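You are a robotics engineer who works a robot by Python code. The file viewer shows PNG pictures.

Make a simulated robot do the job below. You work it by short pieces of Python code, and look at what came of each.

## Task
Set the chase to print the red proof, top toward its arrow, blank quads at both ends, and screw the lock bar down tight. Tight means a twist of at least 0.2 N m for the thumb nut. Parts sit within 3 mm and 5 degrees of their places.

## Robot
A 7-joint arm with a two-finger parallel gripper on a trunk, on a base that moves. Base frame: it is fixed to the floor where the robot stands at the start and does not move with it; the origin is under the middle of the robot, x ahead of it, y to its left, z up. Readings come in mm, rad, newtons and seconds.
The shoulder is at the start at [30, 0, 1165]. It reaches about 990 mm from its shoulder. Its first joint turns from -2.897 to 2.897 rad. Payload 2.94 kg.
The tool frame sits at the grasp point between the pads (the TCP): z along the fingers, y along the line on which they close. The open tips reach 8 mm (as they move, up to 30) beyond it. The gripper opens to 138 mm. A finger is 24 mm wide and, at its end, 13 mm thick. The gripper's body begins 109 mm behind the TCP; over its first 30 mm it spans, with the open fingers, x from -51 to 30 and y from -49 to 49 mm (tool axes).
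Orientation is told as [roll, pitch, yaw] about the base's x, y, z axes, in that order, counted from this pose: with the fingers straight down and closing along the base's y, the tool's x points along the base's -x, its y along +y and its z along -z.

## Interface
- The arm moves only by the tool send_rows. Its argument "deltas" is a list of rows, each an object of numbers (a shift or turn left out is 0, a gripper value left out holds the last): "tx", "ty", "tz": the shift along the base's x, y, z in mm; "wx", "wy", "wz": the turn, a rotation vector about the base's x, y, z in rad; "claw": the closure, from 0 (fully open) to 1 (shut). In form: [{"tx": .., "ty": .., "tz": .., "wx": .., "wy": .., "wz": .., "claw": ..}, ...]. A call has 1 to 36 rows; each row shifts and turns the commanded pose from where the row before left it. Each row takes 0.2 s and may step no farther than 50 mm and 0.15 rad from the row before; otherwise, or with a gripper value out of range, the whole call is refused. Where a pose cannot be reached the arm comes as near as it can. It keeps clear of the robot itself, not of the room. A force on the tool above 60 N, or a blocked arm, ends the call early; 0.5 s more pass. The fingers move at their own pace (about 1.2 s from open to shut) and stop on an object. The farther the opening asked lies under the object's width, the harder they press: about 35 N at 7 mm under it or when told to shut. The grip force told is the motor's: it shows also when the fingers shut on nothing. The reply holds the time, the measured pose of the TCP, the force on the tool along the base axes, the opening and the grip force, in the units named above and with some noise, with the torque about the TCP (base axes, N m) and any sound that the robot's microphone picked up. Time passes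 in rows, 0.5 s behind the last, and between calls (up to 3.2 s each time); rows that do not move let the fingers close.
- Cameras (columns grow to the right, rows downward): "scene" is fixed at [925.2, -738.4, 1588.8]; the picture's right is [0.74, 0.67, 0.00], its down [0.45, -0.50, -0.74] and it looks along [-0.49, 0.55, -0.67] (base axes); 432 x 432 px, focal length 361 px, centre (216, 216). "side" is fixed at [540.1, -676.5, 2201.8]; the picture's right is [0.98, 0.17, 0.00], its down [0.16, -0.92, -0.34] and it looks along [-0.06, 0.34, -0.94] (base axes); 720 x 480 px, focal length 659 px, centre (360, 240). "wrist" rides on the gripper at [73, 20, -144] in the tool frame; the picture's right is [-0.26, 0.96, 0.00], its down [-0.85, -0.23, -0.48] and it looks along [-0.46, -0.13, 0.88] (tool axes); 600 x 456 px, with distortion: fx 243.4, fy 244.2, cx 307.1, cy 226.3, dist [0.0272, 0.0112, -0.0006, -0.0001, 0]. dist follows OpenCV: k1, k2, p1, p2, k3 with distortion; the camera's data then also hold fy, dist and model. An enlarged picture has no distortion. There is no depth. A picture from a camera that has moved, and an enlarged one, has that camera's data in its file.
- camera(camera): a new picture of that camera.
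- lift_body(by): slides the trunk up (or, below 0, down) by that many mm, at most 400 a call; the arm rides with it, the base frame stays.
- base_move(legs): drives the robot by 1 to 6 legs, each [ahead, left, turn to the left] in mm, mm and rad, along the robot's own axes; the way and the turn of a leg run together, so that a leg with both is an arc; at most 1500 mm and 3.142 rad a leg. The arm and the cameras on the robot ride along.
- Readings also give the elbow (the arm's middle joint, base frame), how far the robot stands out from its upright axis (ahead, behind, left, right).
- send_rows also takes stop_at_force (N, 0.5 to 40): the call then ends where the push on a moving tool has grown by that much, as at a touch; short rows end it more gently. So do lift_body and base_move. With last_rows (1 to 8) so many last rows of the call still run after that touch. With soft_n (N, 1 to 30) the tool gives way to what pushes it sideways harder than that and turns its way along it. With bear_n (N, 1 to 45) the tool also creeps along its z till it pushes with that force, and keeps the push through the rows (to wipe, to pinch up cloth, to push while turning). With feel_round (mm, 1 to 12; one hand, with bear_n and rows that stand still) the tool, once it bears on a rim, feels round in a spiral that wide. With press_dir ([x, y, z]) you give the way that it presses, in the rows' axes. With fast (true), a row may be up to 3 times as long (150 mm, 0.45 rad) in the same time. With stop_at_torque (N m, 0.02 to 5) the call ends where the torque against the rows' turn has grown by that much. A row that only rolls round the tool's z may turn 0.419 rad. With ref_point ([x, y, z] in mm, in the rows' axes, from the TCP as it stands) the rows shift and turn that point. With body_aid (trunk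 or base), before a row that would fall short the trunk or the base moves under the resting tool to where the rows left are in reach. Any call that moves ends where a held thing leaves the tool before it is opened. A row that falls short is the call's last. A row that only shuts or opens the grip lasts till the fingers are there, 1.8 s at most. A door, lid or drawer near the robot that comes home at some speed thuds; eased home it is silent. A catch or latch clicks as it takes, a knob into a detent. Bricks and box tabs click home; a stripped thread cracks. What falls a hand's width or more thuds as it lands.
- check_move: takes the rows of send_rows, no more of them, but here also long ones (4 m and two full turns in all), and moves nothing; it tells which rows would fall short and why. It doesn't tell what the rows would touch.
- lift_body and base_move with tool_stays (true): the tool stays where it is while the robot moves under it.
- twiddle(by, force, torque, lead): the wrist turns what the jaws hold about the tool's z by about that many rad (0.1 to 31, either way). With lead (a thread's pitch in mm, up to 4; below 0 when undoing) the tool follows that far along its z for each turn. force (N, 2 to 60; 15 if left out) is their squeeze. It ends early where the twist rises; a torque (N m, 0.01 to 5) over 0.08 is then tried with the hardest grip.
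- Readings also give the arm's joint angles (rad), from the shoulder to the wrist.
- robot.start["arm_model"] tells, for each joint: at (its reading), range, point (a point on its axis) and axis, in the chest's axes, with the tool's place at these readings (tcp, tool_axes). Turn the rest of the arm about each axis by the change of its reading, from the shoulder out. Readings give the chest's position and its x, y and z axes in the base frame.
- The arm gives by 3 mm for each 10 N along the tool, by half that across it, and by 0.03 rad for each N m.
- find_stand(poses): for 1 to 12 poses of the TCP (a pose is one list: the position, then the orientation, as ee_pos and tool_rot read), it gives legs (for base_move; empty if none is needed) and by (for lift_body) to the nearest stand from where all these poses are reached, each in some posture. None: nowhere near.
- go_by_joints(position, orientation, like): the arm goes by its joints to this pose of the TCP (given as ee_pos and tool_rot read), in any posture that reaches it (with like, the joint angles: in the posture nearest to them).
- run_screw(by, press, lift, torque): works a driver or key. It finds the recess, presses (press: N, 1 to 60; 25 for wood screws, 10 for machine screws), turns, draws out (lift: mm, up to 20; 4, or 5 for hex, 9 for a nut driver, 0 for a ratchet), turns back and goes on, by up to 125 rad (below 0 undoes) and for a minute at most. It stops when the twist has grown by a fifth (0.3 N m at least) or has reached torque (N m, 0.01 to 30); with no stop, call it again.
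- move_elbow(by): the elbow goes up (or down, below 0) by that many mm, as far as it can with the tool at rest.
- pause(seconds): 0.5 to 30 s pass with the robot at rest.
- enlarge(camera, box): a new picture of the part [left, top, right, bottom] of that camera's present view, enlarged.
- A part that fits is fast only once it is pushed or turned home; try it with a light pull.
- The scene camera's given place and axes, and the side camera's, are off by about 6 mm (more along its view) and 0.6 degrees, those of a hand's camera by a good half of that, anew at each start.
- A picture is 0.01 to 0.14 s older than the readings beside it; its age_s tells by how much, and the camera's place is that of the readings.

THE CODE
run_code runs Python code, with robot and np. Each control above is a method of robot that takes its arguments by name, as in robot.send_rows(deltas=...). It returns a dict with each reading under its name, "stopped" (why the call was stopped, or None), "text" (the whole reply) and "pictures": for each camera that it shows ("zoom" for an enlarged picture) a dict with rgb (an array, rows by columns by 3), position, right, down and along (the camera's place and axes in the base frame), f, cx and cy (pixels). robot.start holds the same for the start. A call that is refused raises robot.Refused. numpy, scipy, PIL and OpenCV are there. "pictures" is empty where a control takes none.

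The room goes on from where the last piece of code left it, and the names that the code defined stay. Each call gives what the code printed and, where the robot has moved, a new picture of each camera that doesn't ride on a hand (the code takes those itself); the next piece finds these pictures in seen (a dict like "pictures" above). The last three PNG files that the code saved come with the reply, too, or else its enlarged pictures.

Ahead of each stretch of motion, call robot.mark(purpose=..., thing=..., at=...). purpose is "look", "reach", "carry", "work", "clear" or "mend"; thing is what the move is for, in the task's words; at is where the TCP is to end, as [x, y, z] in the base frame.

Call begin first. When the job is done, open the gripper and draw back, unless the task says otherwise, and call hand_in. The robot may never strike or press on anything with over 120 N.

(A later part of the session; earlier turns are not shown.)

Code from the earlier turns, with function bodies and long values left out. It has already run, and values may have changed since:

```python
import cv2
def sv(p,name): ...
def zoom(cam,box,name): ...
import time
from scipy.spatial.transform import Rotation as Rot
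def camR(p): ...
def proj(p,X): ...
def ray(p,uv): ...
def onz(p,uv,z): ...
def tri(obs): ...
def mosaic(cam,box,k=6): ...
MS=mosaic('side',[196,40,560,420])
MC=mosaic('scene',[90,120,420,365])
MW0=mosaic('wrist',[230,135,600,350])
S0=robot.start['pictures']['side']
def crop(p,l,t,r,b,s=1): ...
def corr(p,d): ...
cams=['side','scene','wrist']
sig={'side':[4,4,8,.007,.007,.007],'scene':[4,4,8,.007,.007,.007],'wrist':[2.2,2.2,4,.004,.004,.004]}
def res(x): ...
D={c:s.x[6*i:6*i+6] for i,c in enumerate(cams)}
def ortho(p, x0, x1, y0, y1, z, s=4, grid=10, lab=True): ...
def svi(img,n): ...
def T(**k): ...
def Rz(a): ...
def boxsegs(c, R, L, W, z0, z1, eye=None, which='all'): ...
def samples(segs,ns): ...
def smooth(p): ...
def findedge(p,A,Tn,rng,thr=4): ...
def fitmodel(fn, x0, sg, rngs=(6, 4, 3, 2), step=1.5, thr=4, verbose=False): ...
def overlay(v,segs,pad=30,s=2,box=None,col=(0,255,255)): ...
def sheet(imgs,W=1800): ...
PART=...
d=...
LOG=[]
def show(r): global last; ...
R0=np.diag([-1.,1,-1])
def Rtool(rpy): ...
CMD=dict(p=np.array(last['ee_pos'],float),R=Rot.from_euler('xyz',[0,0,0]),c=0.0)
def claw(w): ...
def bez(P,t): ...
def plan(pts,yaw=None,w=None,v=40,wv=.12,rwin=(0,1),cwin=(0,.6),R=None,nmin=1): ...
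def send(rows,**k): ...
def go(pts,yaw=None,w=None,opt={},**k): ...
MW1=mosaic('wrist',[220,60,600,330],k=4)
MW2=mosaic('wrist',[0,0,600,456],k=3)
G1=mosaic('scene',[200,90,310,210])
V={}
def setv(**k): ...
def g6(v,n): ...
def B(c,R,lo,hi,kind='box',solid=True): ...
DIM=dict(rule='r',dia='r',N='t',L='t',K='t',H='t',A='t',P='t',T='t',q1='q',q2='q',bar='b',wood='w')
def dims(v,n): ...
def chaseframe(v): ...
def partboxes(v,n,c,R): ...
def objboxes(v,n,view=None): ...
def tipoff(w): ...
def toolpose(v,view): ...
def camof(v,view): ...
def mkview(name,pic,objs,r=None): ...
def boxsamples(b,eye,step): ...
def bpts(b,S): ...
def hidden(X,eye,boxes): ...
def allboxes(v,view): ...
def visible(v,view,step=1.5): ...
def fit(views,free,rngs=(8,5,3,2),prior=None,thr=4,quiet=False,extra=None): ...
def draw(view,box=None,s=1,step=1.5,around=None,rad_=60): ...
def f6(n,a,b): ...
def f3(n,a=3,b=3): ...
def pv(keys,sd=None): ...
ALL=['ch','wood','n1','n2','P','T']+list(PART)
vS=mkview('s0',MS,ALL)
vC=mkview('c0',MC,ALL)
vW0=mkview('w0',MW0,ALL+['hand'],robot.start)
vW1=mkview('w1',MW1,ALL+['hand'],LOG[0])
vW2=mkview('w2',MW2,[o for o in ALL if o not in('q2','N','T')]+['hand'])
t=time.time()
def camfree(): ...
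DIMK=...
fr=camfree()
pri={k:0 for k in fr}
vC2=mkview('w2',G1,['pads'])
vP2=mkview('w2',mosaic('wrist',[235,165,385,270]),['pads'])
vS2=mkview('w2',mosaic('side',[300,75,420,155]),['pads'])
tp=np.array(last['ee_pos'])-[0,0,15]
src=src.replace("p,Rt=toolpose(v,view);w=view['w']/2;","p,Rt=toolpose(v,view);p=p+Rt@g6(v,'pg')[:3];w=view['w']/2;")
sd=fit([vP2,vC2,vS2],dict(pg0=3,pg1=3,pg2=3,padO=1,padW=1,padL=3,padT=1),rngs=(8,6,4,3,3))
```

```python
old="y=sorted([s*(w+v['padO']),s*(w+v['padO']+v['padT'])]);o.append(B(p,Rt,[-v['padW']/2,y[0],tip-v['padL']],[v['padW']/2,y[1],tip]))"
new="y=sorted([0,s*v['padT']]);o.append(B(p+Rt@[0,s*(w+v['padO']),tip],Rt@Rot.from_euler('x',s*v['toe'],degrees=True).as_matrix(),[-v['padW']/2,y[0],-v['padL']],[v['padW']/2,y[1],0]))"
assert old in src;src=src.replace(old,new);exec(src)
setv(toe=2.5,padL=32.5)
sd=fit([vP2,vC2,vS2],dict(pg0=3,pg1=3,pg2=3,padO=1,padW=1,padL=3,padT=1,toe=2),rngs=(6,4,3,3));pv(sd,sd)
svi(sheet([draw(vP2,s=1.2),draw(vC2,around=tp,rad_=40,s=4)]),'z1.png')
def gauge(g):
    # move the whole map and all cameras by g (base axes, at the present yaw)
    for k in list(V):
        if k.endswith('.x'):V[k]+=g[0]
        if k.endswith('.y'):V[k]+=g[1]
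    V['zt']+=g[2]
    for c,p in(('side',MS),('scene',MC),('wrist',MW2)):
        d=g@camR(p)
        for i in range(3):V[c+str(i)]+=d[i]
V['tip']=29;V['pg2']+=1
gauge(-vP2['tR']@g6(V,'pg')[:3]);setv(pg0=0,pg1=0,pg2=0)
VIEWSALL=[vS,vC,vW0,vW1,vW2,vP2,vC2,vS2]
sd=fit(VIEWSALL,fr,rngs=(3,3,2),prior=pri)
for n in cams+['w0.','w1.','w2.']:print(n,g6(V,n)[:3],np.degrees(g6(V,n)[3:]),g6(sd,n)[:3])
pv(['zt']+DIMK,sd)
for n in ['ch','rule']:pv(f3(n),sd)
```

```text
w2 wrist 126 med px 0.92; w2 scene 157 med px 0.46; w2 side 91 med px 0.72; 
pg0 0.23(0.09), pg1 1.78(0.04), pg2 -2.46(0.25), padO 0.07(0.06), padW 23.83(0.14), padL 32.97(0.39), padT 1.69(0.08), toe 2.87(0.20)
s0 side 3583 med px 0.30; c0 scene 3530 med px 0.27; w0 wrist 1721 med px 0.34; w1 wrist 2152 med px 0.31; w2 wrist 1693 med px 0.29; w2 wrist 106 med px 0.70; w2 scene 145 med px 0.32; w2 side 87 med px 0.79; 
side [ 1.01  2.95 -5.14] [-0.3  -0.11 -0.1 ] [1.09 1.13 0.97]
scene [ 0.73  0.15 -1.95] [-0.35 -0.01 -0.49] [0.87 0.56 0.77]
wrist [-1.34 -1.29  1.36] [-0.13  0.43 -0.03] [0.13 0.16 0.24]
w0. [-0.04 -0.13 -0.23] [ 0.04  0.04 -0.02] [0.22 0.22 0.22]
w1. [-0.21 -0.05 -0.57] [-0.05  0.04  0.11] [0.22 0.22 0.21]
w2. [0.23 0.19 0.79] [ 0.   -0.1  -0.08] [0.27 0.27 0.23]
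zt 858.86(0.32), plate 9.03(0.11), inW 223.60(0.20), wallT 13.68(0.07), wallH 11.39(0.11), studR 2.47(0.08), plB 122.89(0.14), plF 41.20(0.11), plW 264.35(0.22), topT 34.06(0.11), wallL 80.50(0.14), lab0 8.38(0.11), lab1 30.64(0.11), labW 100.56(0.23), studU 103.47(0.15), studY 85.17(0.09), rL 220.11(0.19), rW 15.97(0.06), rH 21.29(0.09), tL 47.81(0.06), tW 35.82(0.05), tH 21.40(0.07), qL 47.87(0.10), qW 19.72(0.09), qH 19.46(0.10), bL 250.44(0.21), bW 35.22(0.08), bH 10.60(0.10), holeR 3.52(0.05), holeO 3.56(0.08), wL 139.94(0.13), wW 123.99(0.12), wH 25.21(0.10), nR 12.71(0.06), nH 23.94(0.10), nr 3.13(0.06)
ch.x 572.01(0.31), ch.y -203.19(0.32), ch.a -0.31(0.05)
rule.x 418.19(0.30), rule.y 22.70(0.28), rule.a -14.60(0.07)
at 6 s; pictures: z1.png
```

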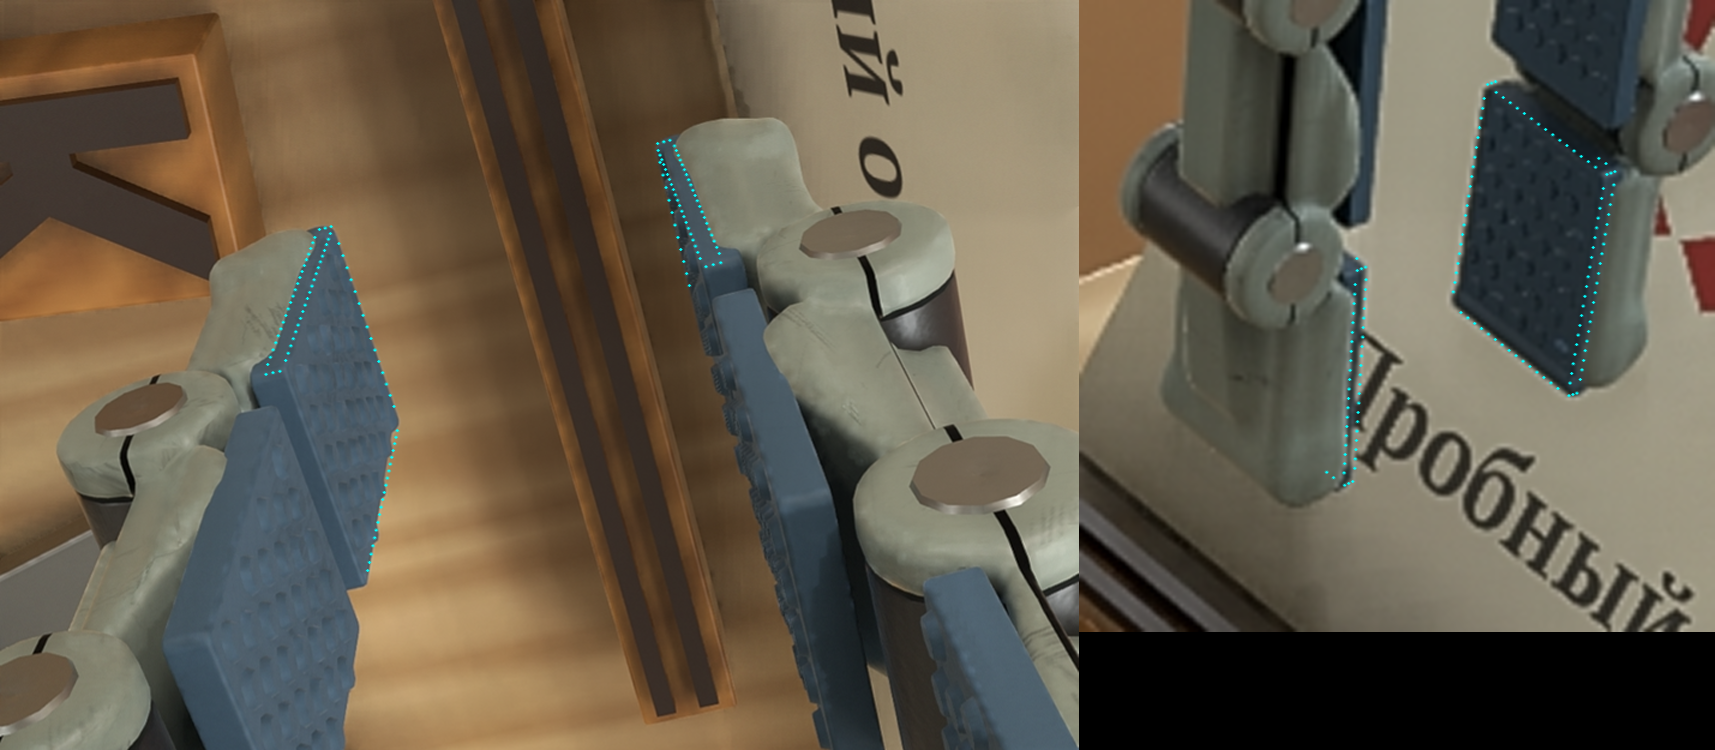

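```python
def grip(w,n=1): return send([dict(claw=claw(w))]+[{'tx':0}]*(n-1))
def tipz(w): return V['tip']+tipoff(w)
robot.mark(purpose='reach',thing='double rule',at=[V['rule.x'],V['rule.y'],900.5])
r=go([[V['rule.x'],V['rule.y'],900.8]],yaw=V['rule.a'],w=26,v=22)
OB=[o for o in ALL if o not in('q2','N','T')]
vW3=mkview('w3',mosaic('wrist',[20,0,500,370],k=3),OB+['hand'])
sd=fit([vW3],f6('w3.',2,.01));print(g6(V,'w3.')[:3],np.degrees(g6(V,'w3.')[3:]))
svi(draw(vW3),'z1.png')
```

```text
t 6.9 pos [417.6, 21.5, 900.6] rot [ -0.34   0.11 -14.67] F [-0.7, -0.7, -0.1] M [-0.01, 0.02, 0.02] w 26.0 g 0.0 stop None
   cmd [418.19  22.7  900.8 ] [  0.    0.  -14.6] err [-0.59 -1.2  -0.2 ] q [-0.279, 0.396, -0.147, 2.368, 0.136, 0.387, 0.272]
["joints allow a turn about the tool's z of: [3.665, -4.538]"]
w3 wrist 680 med px 0.35; 
[ 1.18 -0.31 -1.58] [-0.03 -0.06 -0.01]
at 7 s; pictures: scene, side, z1.png
```

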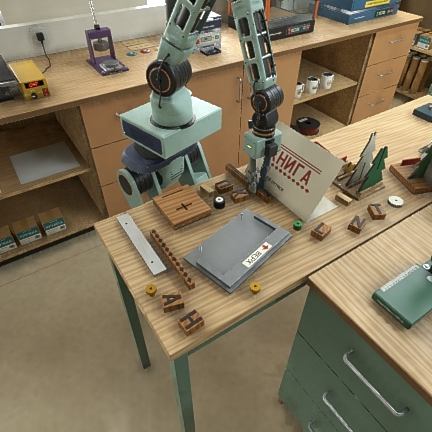

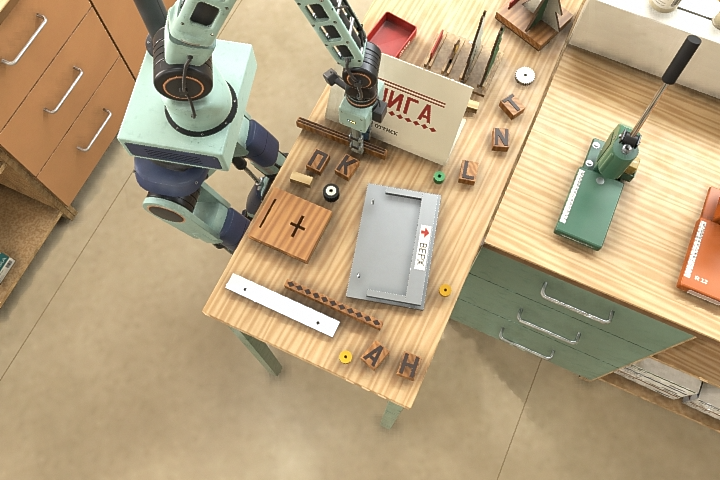

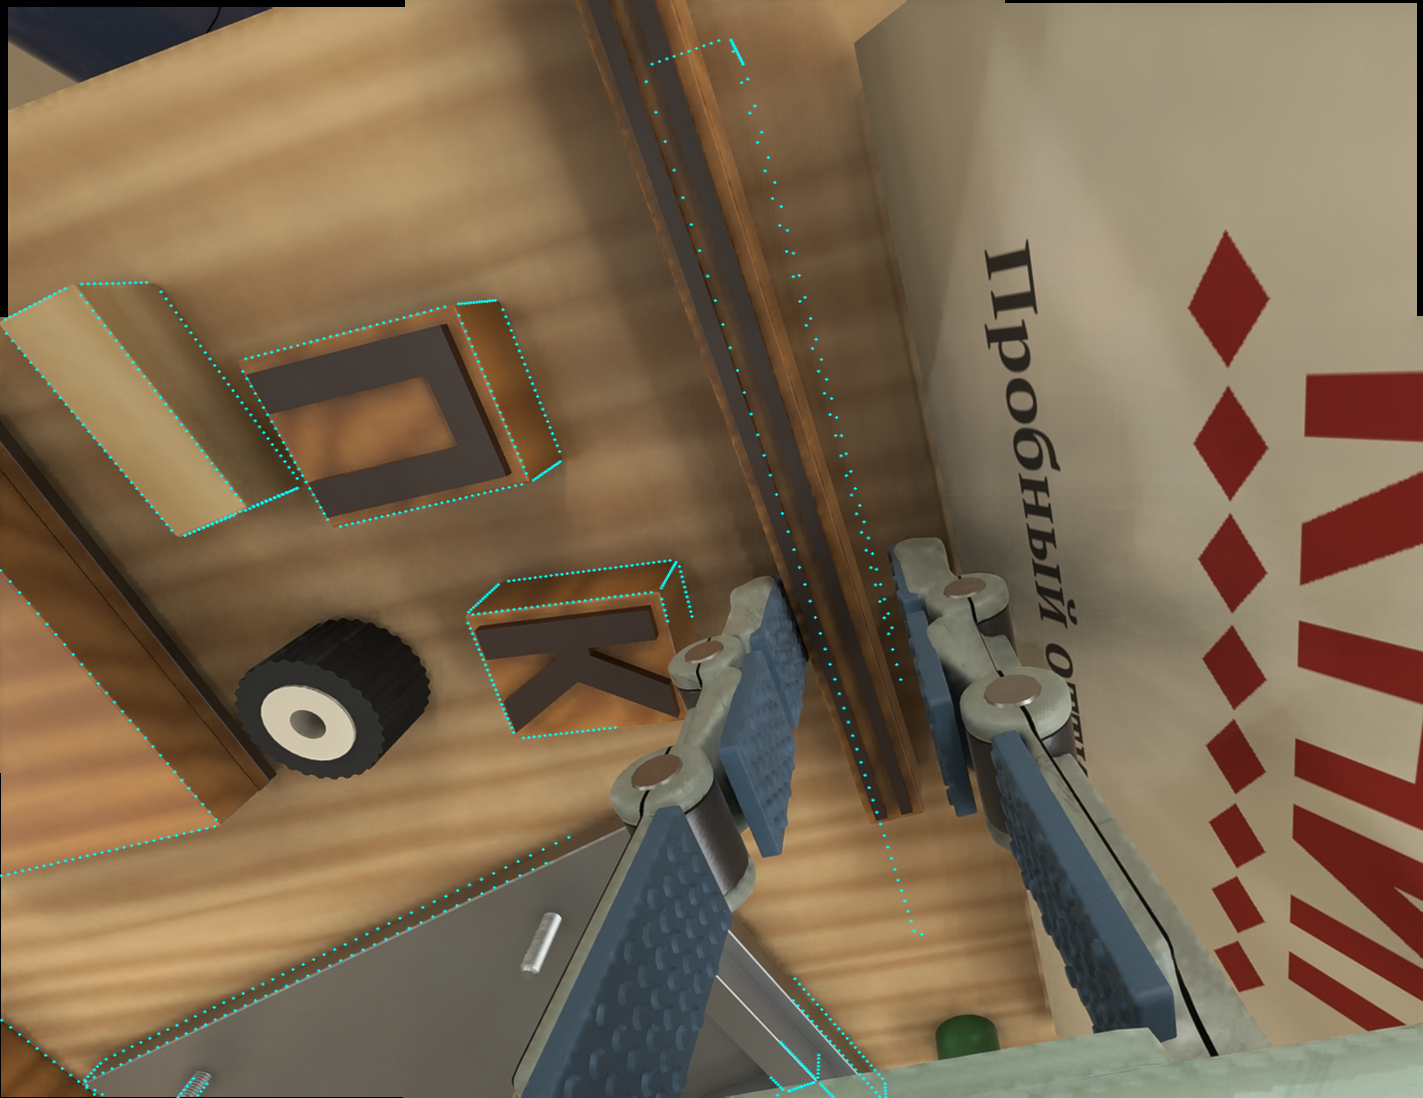

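```python
print(last['text'])
vS3=mkview('w3',mosaic('side',[280,100,420,200]),OB+['hand']);vC3=mkview('w3',mosaic('scene',[215,150,290,215]),OB+['hand'])
old=(V['rule.x'],V['rule.y'],V['rule.a'])
cS=camof(V,mkview('s',seen['side'],[]))
e1=onz(cS,(299,121),880);e2=onz(cS,(386,151),880);print(e1,e2,(e1+e2)/2)
V['rule.x'],V['rule.y']=((e1+e2)/2)[:2]
svi(sheet([draw(vS3,s=1.5),draw(vC3,s=2)]),'z1.png')
d=np.abs(cv2.GaussianBlur(seen['side']['rgb'].astype(np.float32),(0,0),1)-cv2.GaussianBlur(S0['rgb'].astype(np.float32),(0,0),1))
svi((d*4).clip(0,255).astype(np.uint8),'z2.png')
```

```text
time: 6.9
ee_pos: [417.6, 21.5, 900.6]
tool_rot: [-0.006, 0.002, -0.256]
wrist_force: [-0.7, -0.7, -0.1]
moment: [-0.01, 0.02, 0.02]
width: 26.0
gripper_force: 0.0
joint angles: [-0.279, 0.396, -0.147, 2.368, 0.136, 0.387, 0.272]
elbow: [257.7, 18.5, 1483.2]
joints allow a turn about the tool's z of: [3.665, -4.538]
trunk travel left (down, up): [-385.0, 69.0]
robot x, y, heading: [59.0, -26.7, 0.002]
stands out: [411.0, 283.0, 283.0, 283.0]
chest position: [61.4, -24.7, 1165.2]
chest axes: [[1.0, 0.0, -0.0002], [0.0, 1.0, 0.0], [0.0002, 0.0, 1.0]]
Traceback (most recent call last):
  File "code20", line 5, in <module>
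    cS=camof(V,mkview('s',seen['side'],[]))
KeyError: 'cam'
at 7 s; pictures: 167_zoom.png, 168_zoom.png, 169_zoom.png
```

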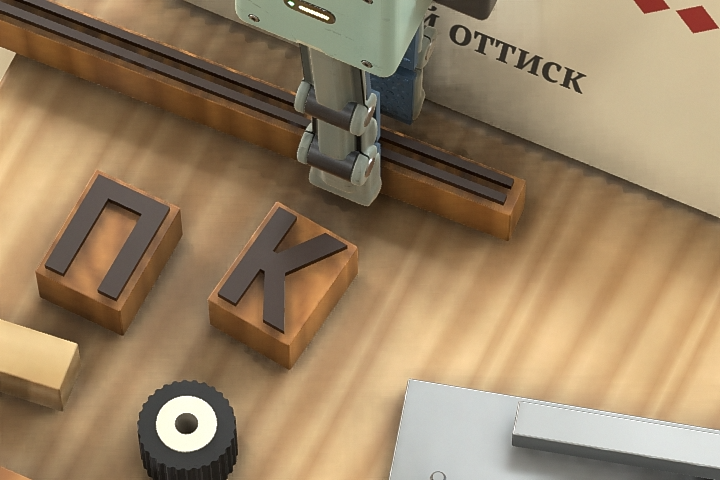

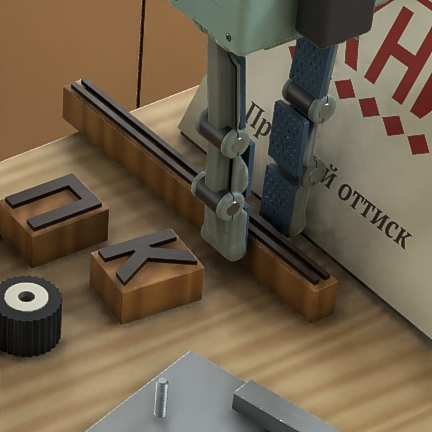

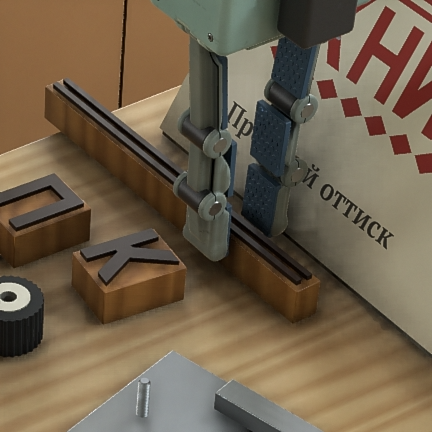

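```python
cS=camof(V,mkview('s',dict(S0,cam='side'),[]))
e1=onz(cS,(299,121),880);e2=onz(cS,(385,152),880);print(e1,e2,(e1+e2)/2)
V['rule.x'],V['rule.y']=((e1+e2)/2)[:2]
sd=fit([vS3,vC3],f3('rule',5,3),rngs=(12,8,5,3,2));pv(sd,sd)
sd=fit([vS3,vC3,vW3],{**f3('rule',5,3),**f6('w3.',2,.01)},rngs=(5,3,2));pv(f3('rule'),sd);print(g6(V,'w3.')[:3],np.degrees(g6(V,'w3.')[3:]))
svi(sheet([draw(vS3,s=1.5),draw(vC3,s=2)]),'z1.png')
d=np.abs(cv2.GaussianBlur(seen['side']['rgb'].astype(np.float32),(0,0),1)-cv2.GaussianBlur(S0['rgb'].astype(np.float32),(0,0),1))
svi((d*4).clip(0,255).astype(np.uint8),'z2.png')
```

```text
[268.96  49.87 880.  ] [475.36   6.   880.  ] [372.16  27.94 880.  ]
w3 side 907 med px 0.32; w3 scene 643 med px 0.37; 
rule.x 371.48(0.10), rule.y 29.11(0.09), rule.a -13.26(0.06)
w3 side 909 med px 0.32; w3 scene 643 med px 0.38; w3 wrist 774 med px 0.33; 
rule.x 371.50(0.09), rule.y 29.03(0.06), rule.a -13.23(0.05)
[ 1.2  -0.26 -1.55] [-0.03 -0.04 -0.01]
at 7 s; pictures: z1.png, z2.png
```

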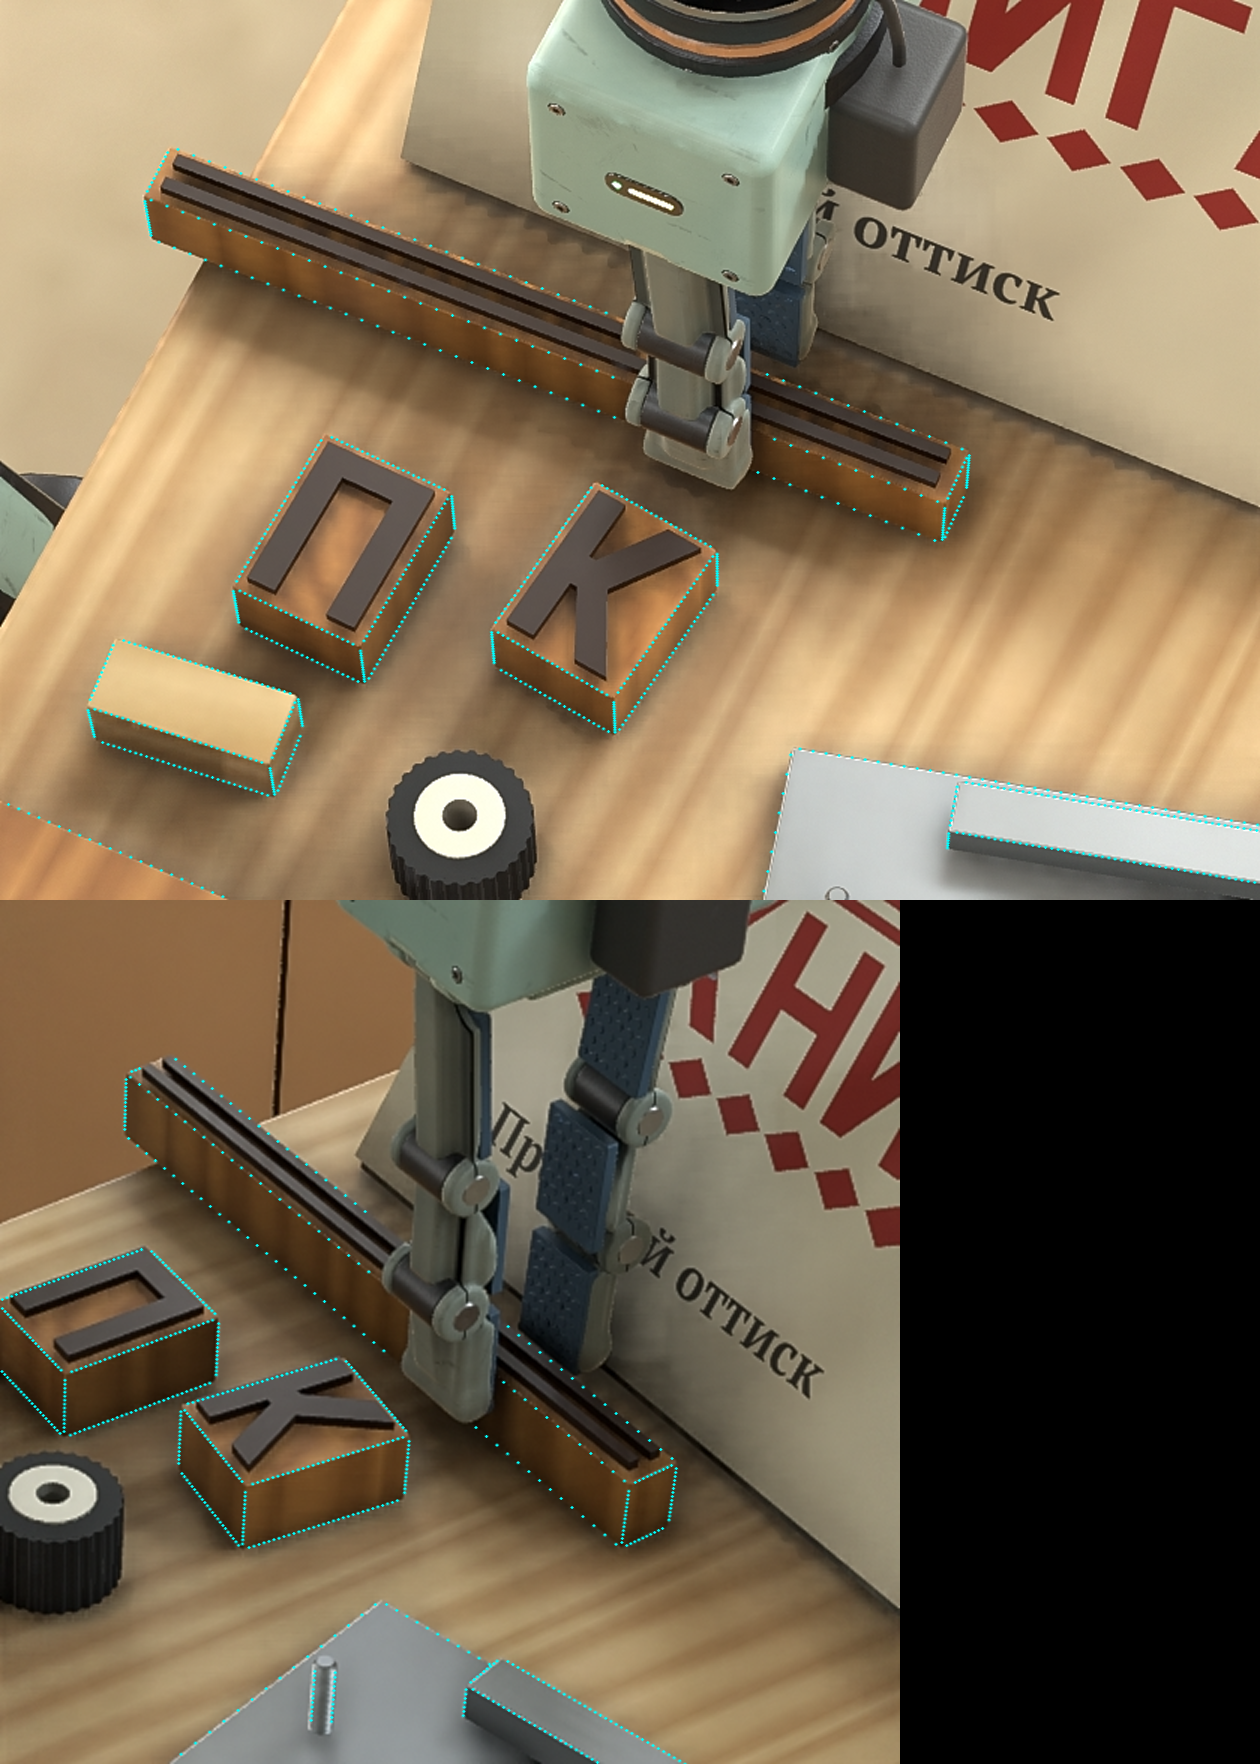

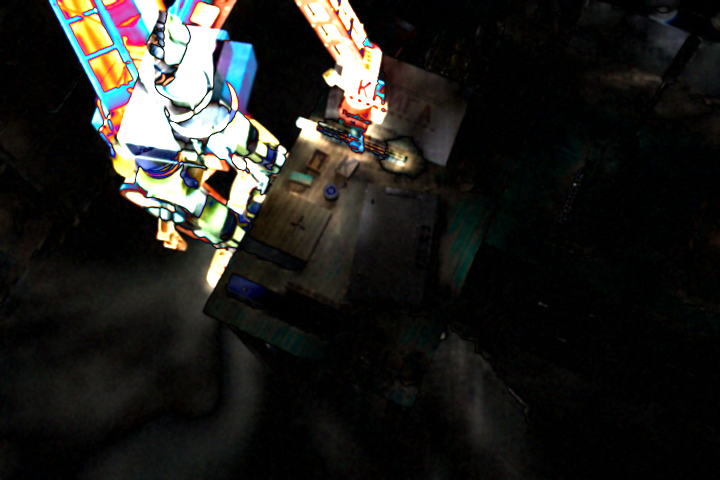

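```python
robot.mark(purpose='mend',thing='double rule (it shifted before the grip)',at=[371.5,29,901])
r=go([[414,19.3,901.5],[398,23.3,901.8],[371.2,29.8,901.8]],yaw=-13.2,v=14)
vW4=mkview('w4',mosaic('wrist',[20,0,500,370],k=3),OB+['hand'])
sd=fit([vW4],f6('w4.',2,.01));print(g6(V,'w4.')[:3],np.degrees(g6(V,'w4.')[3:]))
sd=fit([vW4],f3('rule',3,2));pv(sd,sd)
p,_=toolpose(V,vW4);print(p)
if np.hypot(p[0]-V['rule.x'],p[1]-V['rule.y'])<3 and 899.3<p[2]<902.5:
    robot.mark(purpose='reach',thing='double rule',at=[371.5,29,901])
    r=grip(10)
vW5=mkview('w5',mosaic('wrist',[20,0,500,370],k=3),OB+['hand'])
sd=fit([vW5],{**f6('w5.',2,.01),**f3('rule',3,2)});print(g6(V,'w5.')[:3],np.degrees(g6(V,'w5.')[3:]));pv(f3('rule'),sd)
svi(draw(vW5),'z1.png')
```

```text
t 8.2 pos [370.9, 29.7, 900.6] rot [ -0.06   0.11 -13.29] F [1.1, 0.8, -0.1] M [-0.02, -0.01, 0.0] w 26.0 g 0.1 stop None
   cmd [371.2  29.8 901.8] [  0.    0.  -13.2] err [-0.3 -0.1 -1.2] q [-0.319, 0.319, -0.136, 2.51, 0.133, 0.319, 0.295]
["joints allow a turn about the tool's z of: [3.665, -4.538]"]
w4 wrist 667 med px 0.27; 
[ 0.55  0.08 -2.15] [-0.02 -0.06  0.01]
w4 wrist 665 med px 0.25; 
rule.x 371.52(0.08), rule.y 29.05(0.07), rule.a -13.20(0.05)
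[371.45  29.78 898.45]
w5 wrist 663 med px 0.24; 
[ 0.55  0.01 -2.27] [-0.03 -0.07  0.02]
rule.x 371.54(0.12), rule.y 28.98(0.13), rule.a -13.19(0.06)
at 8 s; pictures: scene, side, z1.png
```

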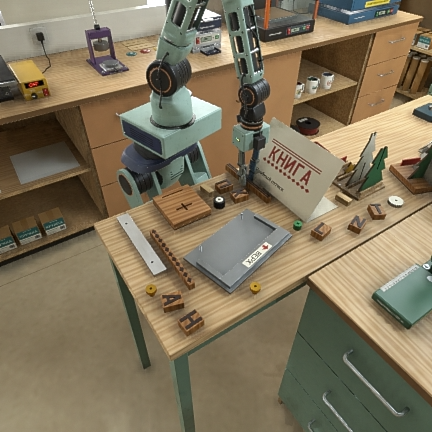

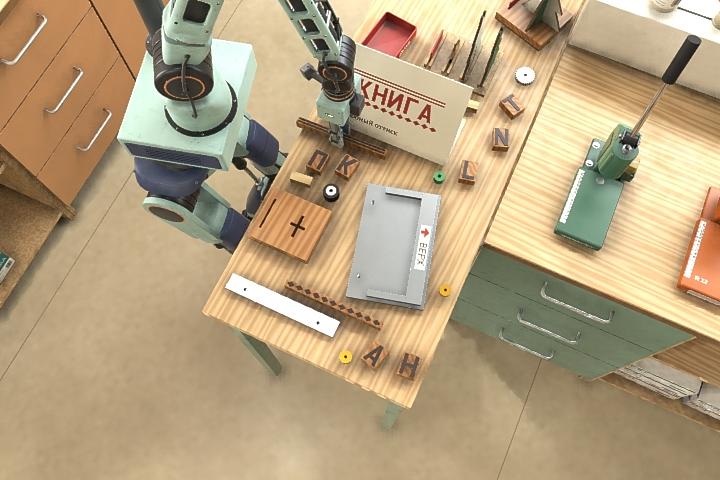

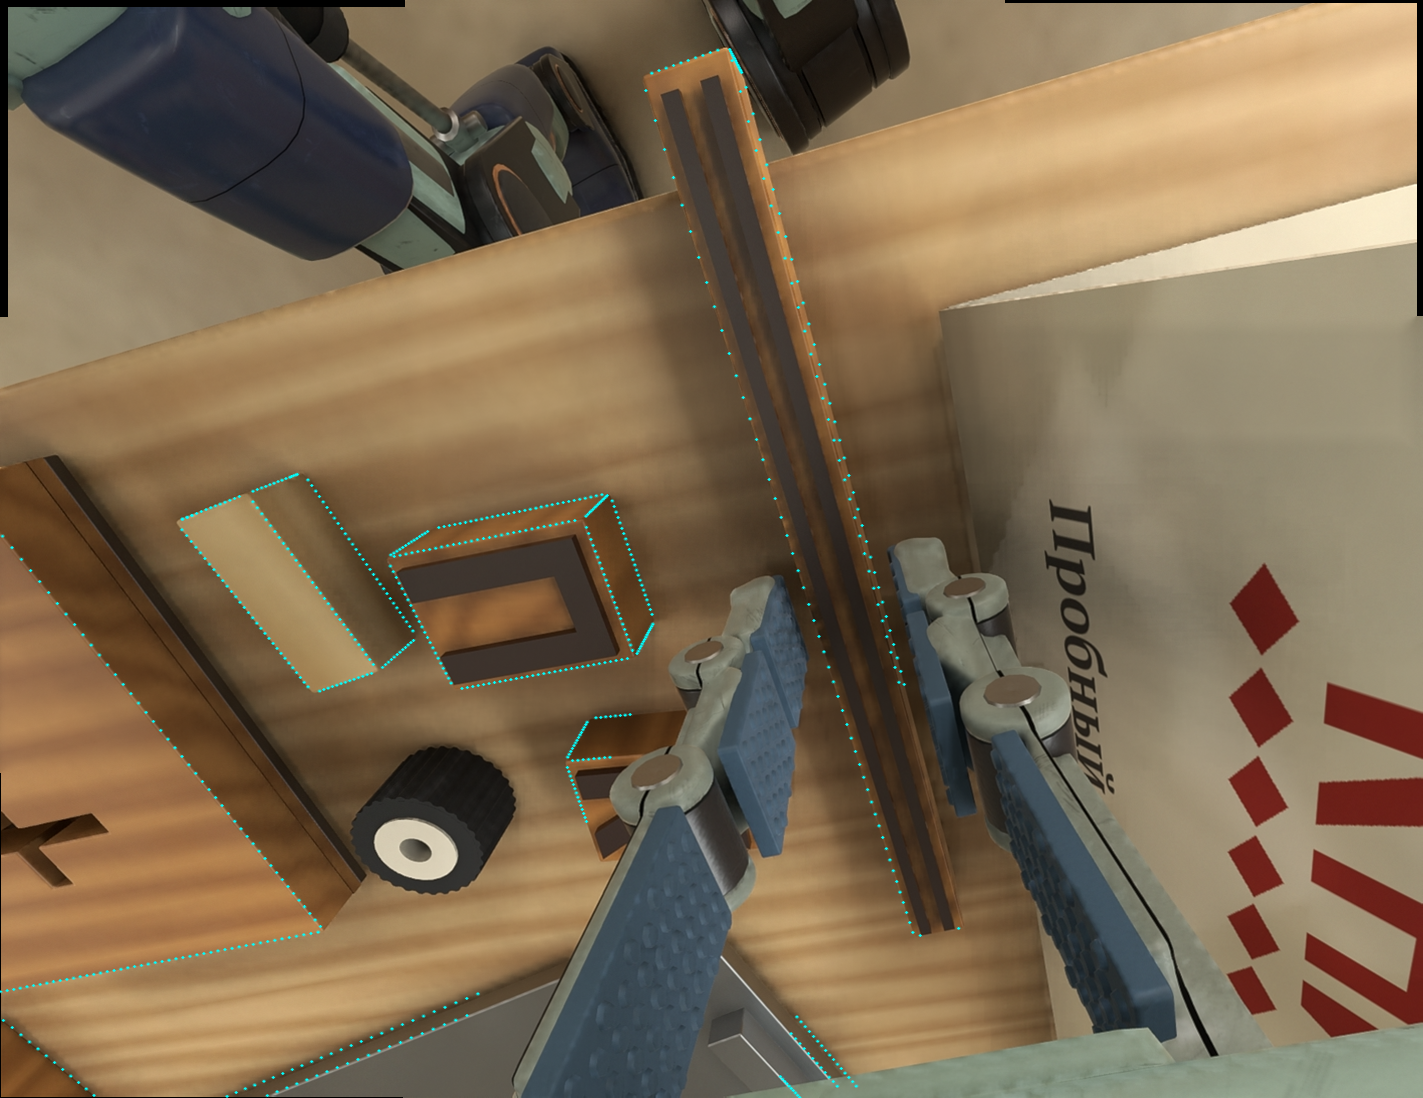

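```python
V.update({'rule@0.x':old[0],'rule@0.y':old[1],'rule@0.a':old[2]})
src=src.replace("(v['plate'] if '@' in n else 0)","(v['plate'] if '@c' in n else 0)");exec(src)
for v in(vS,vC,vW0,vW1,vW2):v['objs']=[('rule@0' if o=='rule' else o) for o in v['objs']]
fr=camfree();WN=['w0.','w1.','w2.','w3.','w4.']
for n in WN:fr.update(f6(n,.6,.0012))
fr.update(wristF=.005,sideF=.003,sceneF=.003)
pri={k:0 for k in fr}
for n in ALL+['rule@0']:fr.update(f3(n,10,5))
fr.update({k:1 for k in DIMK});fr['zt']=10
vC3p=dict(vC3,objs=['pads']);vS3p=dict(vS3,objs=['pads'])
VIEWSALL=[vS,vC,vW0,vW1,vW2,vP2,vC2,vS2,vS3,vC3,vW3,vW4]
sd=fit(VIEWSALL,fr,rngs=(3,3,2),prior=pri)
for n in cams+WN:print(n,g6(V,n)[:3],np.degrees(g6(V,n)[3:]),g6(sd,n)[:3])
print([V[c+'F'] for c in cams]);pv(['zt']+DIMK,sd)
for n in ['ch','rule']:pv(f3(n),sd)
for v in (vW2,vW3,vW4):print(v['tp'],(v['pic']['position']-v['tp'])@v['tR'])
svi(sheet([draw(vC3p,around=vC3['tp']-[0,0,15],rad_=40,s=4),draw(vS3p,around=vC3['tp']-[0,0,15],rad_=40,s=4),draw(dict(vW4,objs=['pads']),around=vW4['tp']-[0,0,15],rad_=30,s=3)]),'z1.png')
```

```text
s0 side 3581 med px 0.29; c0 scene 3521 med px 0.27; w0 wrist 1710 med px 0.33; w1 wrist 2150 med px 0.31; w2 wrist 1699 med px 0.31; w2 wrist 104 med px 0.64; w2 scene 146 med px 0.32; w2 side 87 med px 0.70; w3 side 907 med px 0.30; w3 scene 642 med px 0.36; w3 wrist 775 med px 0.31; w4 wrist 668 med px 0.25; 
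side [-0.    1.71 -4.45] [-0.32 -0.08 -0.13] [1.3  1.13 3.43]
scene [ 0.85 -1.42 -0.85] [-0.37 -0.02 -0.51] [1.19 0.57 1.8 ]
wrist [-1.48 -1.27  1.46] [-0.17  0.48 -0.02] [0.14 0.17 0.38]
w0. [-0.13 -0.1  -0.08] [ 0.03  0.05 -0.01] [0.37 0.38 0.35]
w1. [-0.48  0.06 -0.46] [-0.05  0.03  0.12] [0.37 0.37 0.34]
w2. [-0.23  0.16  1.91] [ 0.03 -0.07 -0.08] [0.32 0.32 0.3 ]
w3. [ 0.72 -0.2  -0.36] [-0.   -0.02 -0.01] [0.32 0.32 0.32]
w4. [ 0.14  0.08 -1.05] [-0.   -0.03  0.01] [0.32 0.31 0.32]
[-8.89136978580559e-05, -0.0005112894203313721, -0.0007351472983056358]
zt 860.05(0.37), plate 9.17(0.09), inW 223.35(0.24), wallT 13.62(0.07), wallH 11.31(0.09), studR 2.44(0.07), plB 122.77(0.15), plF 41.19(0.11), plW 263.99(0.28), topT 34.04(0.11), wallL 80.40(0.14), lab0 8.38(0.11), lab1 30.62(0.12), labW 100.37(0.25), studU 103.33(0.16), studY 85.07(0.10), rL 219.85(0.22), rW 16.03(0.05), rH 21.30(0.08), tL 47.79(0.06), tW 35.75(0.05), tH 21.39(0.06), qL 47.91(0.08), qW 19.79(0.07), qH 19.38(0.08), bL 250.13(0.26), bW 35.18(0.08), bH 10.54(0.10), holeR 3.52(0.05), holeO 3.55(0.08), wL 139.81(0.15), wW 123.85(0.14), wH 25.18(0.08), nR 12.70(0.06), nH 23.92(0.10), nr 3.12(0.06)
ch.x 571.45(0.39), ch.y -202.89(0.42), ch.a -0.29(0.07)
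rule.x 371.10(0.34), rule.y 29.05(0.31), rule.a -13.19(0.08)
[417.5  22.7 973.5] [  71.6    18.99 -143.25]
[417.6  21.5 900.6] [  72.31   19.56 -144.48]
[370.9  29.7 900.6] [  71.83   18.2  -145.87]
at 8 s; pictures: z1.png
```

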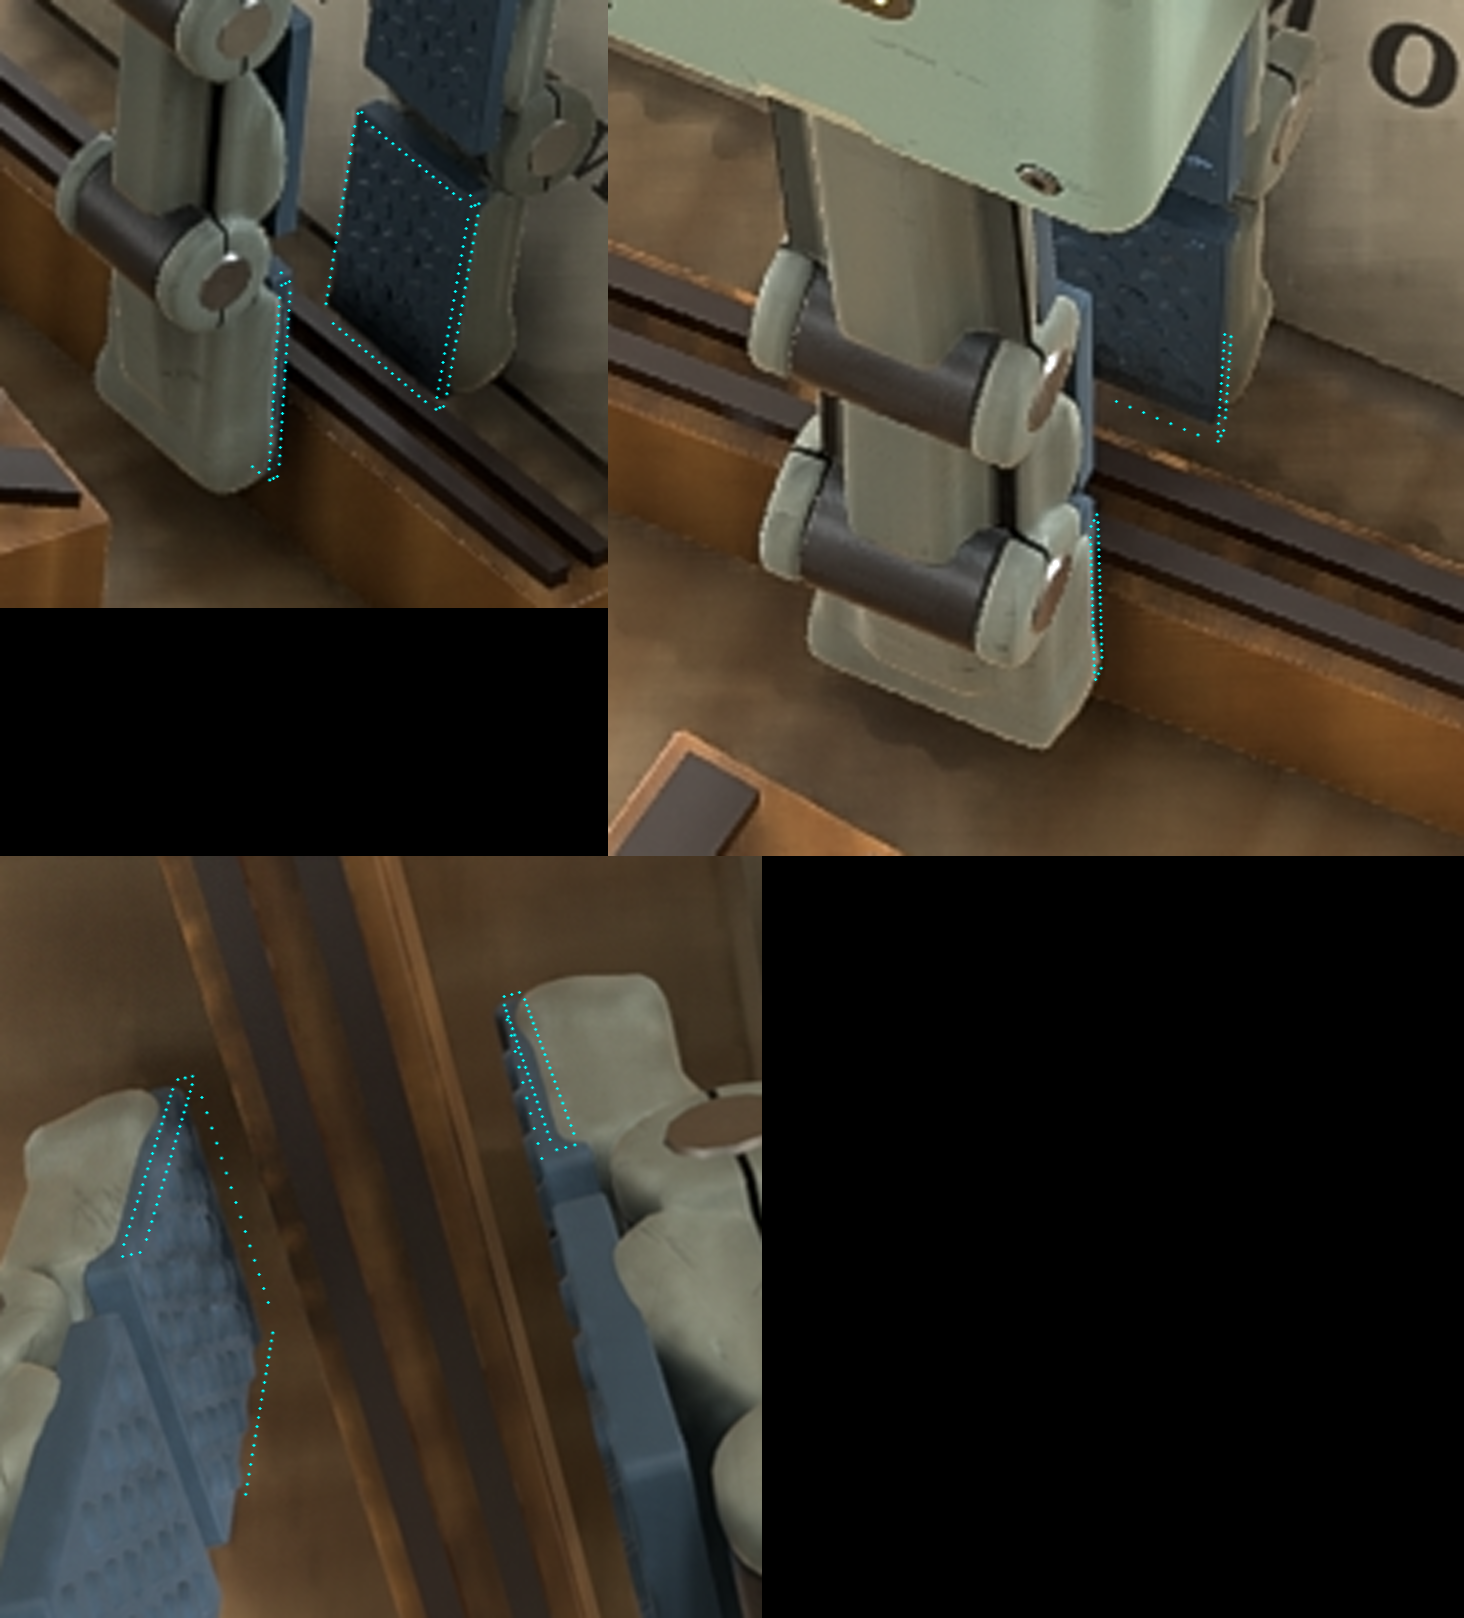

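```python
rel=Rot.from_matrix([v['tR'].T@camR(v['pic']) for v in(vW0,vW1,vW2,vW3,vW4)]);HE_R=rel.mean().as_matrix();HE_T=np.array([72.6,19.6,-144.2])
print((rel*rel.mean().inv()).as_rotvec(degrees=True))
a=src.index("        tp,tR=toolpose(v,view);A=");b=src.index("    q=corr(p,g6(v,p['cam']))")
src=src[:a]+"        tp,tR=toolpose(v,view);p=dict(p);p['position']=tp+tR@HE_T;p['right'],p['down'],p['along']=(tR@HE_R).T\n"+src[b:]
src=src.replace("tp=np.array(r['ee_pos'],float),","tp=CMD['p'].copy(),rd=np.array(r['ee_pos'],float),")
oldcam={v['name']:camof(V,v) for v in(vW0,vW1,vW2,vW3,vW4)};padp=toolpose(V,vW2)
exec(src)
cm=dict(w0=[171.5,-292,1148.3],w1=[232.4,-315.5,1148.7],w2=[418.18,22.37,975],w3=[418.19,22.7,900.8],w4=[371.2,29.8,901.8])
# hand-eye correction that keeps the camera-to-pad relation found before
Rc=padp[1].T@camR(oldcam['w2']);tc=(oldcam['w2']['position']-padp[0])@padp[1]
d=np.r_[(tc-HE_T)@HE_R,Rot.from_matrix(HE_R.T@Rc).as_rotvec()];V.update({'wrist%d'%i:d[i] for i in range(6)})
for v in VIEWSALL+[vC3p,vS3p]:
    if v['name'] in cm:
        v['tp']=np.array(cm[v['name']],float);c=oldcam[v['name']];tR=camR(c)@Rc.T;tp=c['position']-tR@tc
        d=np.r_[tp-v['tp'],Rot.from_matrix(tR@v['tR'].T).as_rotvec()];V.update({v['name']+'.%d'%i:d[i] for i in range(6)})
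vP4=dict(vW4,objs=['pads'])
VIEWSALL=[vS,vC,vW0,vW1,vW2,vP2,vC2,vS2,vS3,vC3,vW3,vW4,vP4]
sd=fit(VIEWSALL,fr,rngs=(3,3,2),prior=pri)
for n in cams+WN:print(n,g6(V,n)[:3],np.degrees(g6(V,n)[3:]),g6(sd,n)[:3])
pv(['zt'],sd)
for n in ['ch','rule']:pv(f3(n),sd)
print(toolpose(V,vW4)[0])
svi(sheet([draw(vC3p,around=vC3['tp']-[0,0,15],rad_=40,s=4),draw(vP4,around=vW4['tp']-[0,0,15],rad_=30,s=3)]),'z1.png')
```

```text
[[ 0.04 -0.06 -0.03]
 [-0.04 -0.04  0.1 ]
 [ 0.02  0.04 -0.08]
 [-0.03 -0.02  0.01]
 [ 0.    0.07  0.  ]]
s0 side 3582 med px 0.28; c0 scene 3525 med px 0.26; w0 wrist 1730 med px 0.34; w1 wrist 2155 med px 0.31; w2 wrist 1703 med px 0.31; w2 wrist 102 med px 0.55; w2 scene 145 med px 0.41; w2 side 87 med px 0.61; w3 side 907 med px 0.31; w3 scene 642 med px 0.35; w3 wrist 776 med px 0.31; w4 wrist 667 med px 0.25; w4 wrist 129 med px 0.61; 
side [-0.59  1.62 -3.4 ] [-0.32 -0.05 -0.05] [1.28 1.13 3.43]
scene [ 0.12 -1.21 -0.21] [-0.37  0.04 -0.45] [1.17 0.57 1.8 ]
wrist [-1.71 -0.8   2.59] [-0.18  0.46  0.06] [0.14 0.16 0.37]
w0. [0.16 0.57 0.22] [0.   0.   0.02] [0.37 0.38 0.35]
w1. [-0.13 -0.37 -0.03] [-0.02  0.    0.02] [0.37 0.37 0.34]
w2. [-0.33  0.73  0.01] [ 0.04 -0.03 -0.01] [0.32 0.32 0.3 ]
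w3. [ 0.34 -0.45  0.06] [ 0.   -0.02 -0.03] [0.32 0.32 0.32]
w4. [-0.04 -0.47 -0.29] [-0.    0.01  0.  ] [0.32 0.31 0.32]
zt 859.65(0.37)
ch.x 571.71(0.39), ch.y -202.83(0.41), ch.a -0.38(0.07)
rule.x 371.73(0.34), rule.y 29.36(0.31), rule.a -13.28(0.07)
[371.16  29.33 901.51]
at 8 s; pictures: z1.png
```

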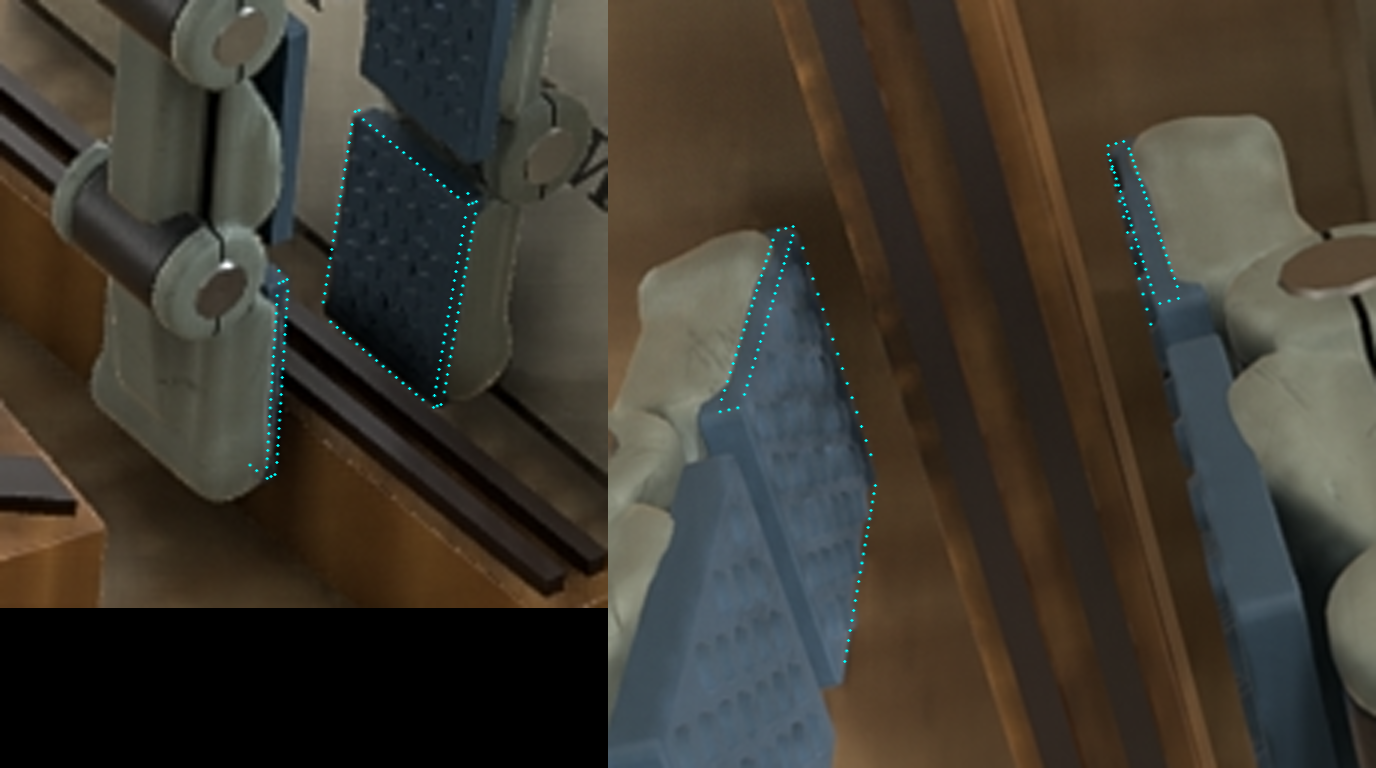

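```python
robot.mark(purpose='reach',thing='double rule',at=[371.5,29,901.5])
r=grip(10)
NV=[5]
def wview(objs,box=[60,0,540,370],k=3):
    NV[0]+=1;return mkview('w%d'%NV[0],mosaic('wrist',box,k=k),list(objs)+['hand'])
def sethold(n,view):
    p,Rt=toolpose(V,view);R=Rt@R0
    c=np.array([V[n+'.x'],V[n+'.y'],V['zt']])
    h=np.r_[(c-p)@R,Rot.from_matrix(R.T@Rz(V.get(n+'.a',0))).as_euler('xyz',degrees=True)]
    V.update({'h_%s.%d'%(n,i):h[i] for i in range(6)});print('hold',n,h)
def vpose(v):
    d=g6(V,v['name']+'.');print(v['name'],'offset',d[:3],np.degrees(d[3:]),'tcp',toolpose(V,v)[0],'rpy',Rot.from_matrix(toolpose(V,v)[1]@R0).as_euler('xyz',degrees=True))
vg=wview(OB)
sd=fit([vg],{**f6(vg['name']+'.',1,.003),**f3('rule',2,2)});vpose(vg);pv(f3('rule'),sd);sethold('rule',vg)
svi(draw(vg),'z1.png')
def CH(u,y,z=0):
    c,R=chaseframe(V);return c+R@[-u,y,z]
tg=CH(9,0,-V['h_rule.2']+17)
p=CMD['p']
rows=plan([p+[0,0,55],[400,-70,975],[tg[0]-20,tg[1],975],tg+[0,0,25],tg],yaw=V['ch.a']-90,rwin=(.28,.88),v=30)
print(len(rows),tg,robot.check_move(deltas=rows)['text'])
```

```text
t 9.3 pos [370.6, 29.3, 900.6] rot [ -0.06   0.11 -13.29] F [-0.9, -0.4, 0.0] M [-0.03, -0.01, 0.02] w 16.0 g 22.4 stop None
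   cmd [371.2  29.8 901.8] [  0.    0.  -13.2] err [-0.6 -0.5 -1.2] q [-0.318, 0.319, -0.136, 2.51, 0.133, 0.319, 0.295]
['mean force: [-0.21, 0.17, 0.05]', "joints allow a turn about the tool's z of: [3.665, -4.538]"]
w6 wrist 617 med px 0.25; 
w6 offset [-0.47 -0.56 -0.41] [0.01 0.02 0.01] tcp [370.73  29.24 901.39] rpy [ -0.06   0.13 -13.29]
rule.x 371.11(0.15), rule.y 29.09(0.14), rule.a -13.30(0.07)
hold rule [  0.5   -0.01 -41.73   0.06  -0.13  -0.01]
25 [ 562.71 -202.77  927.59] every row is in reach
at 9 s; pictures: scene, side, z1.png
```

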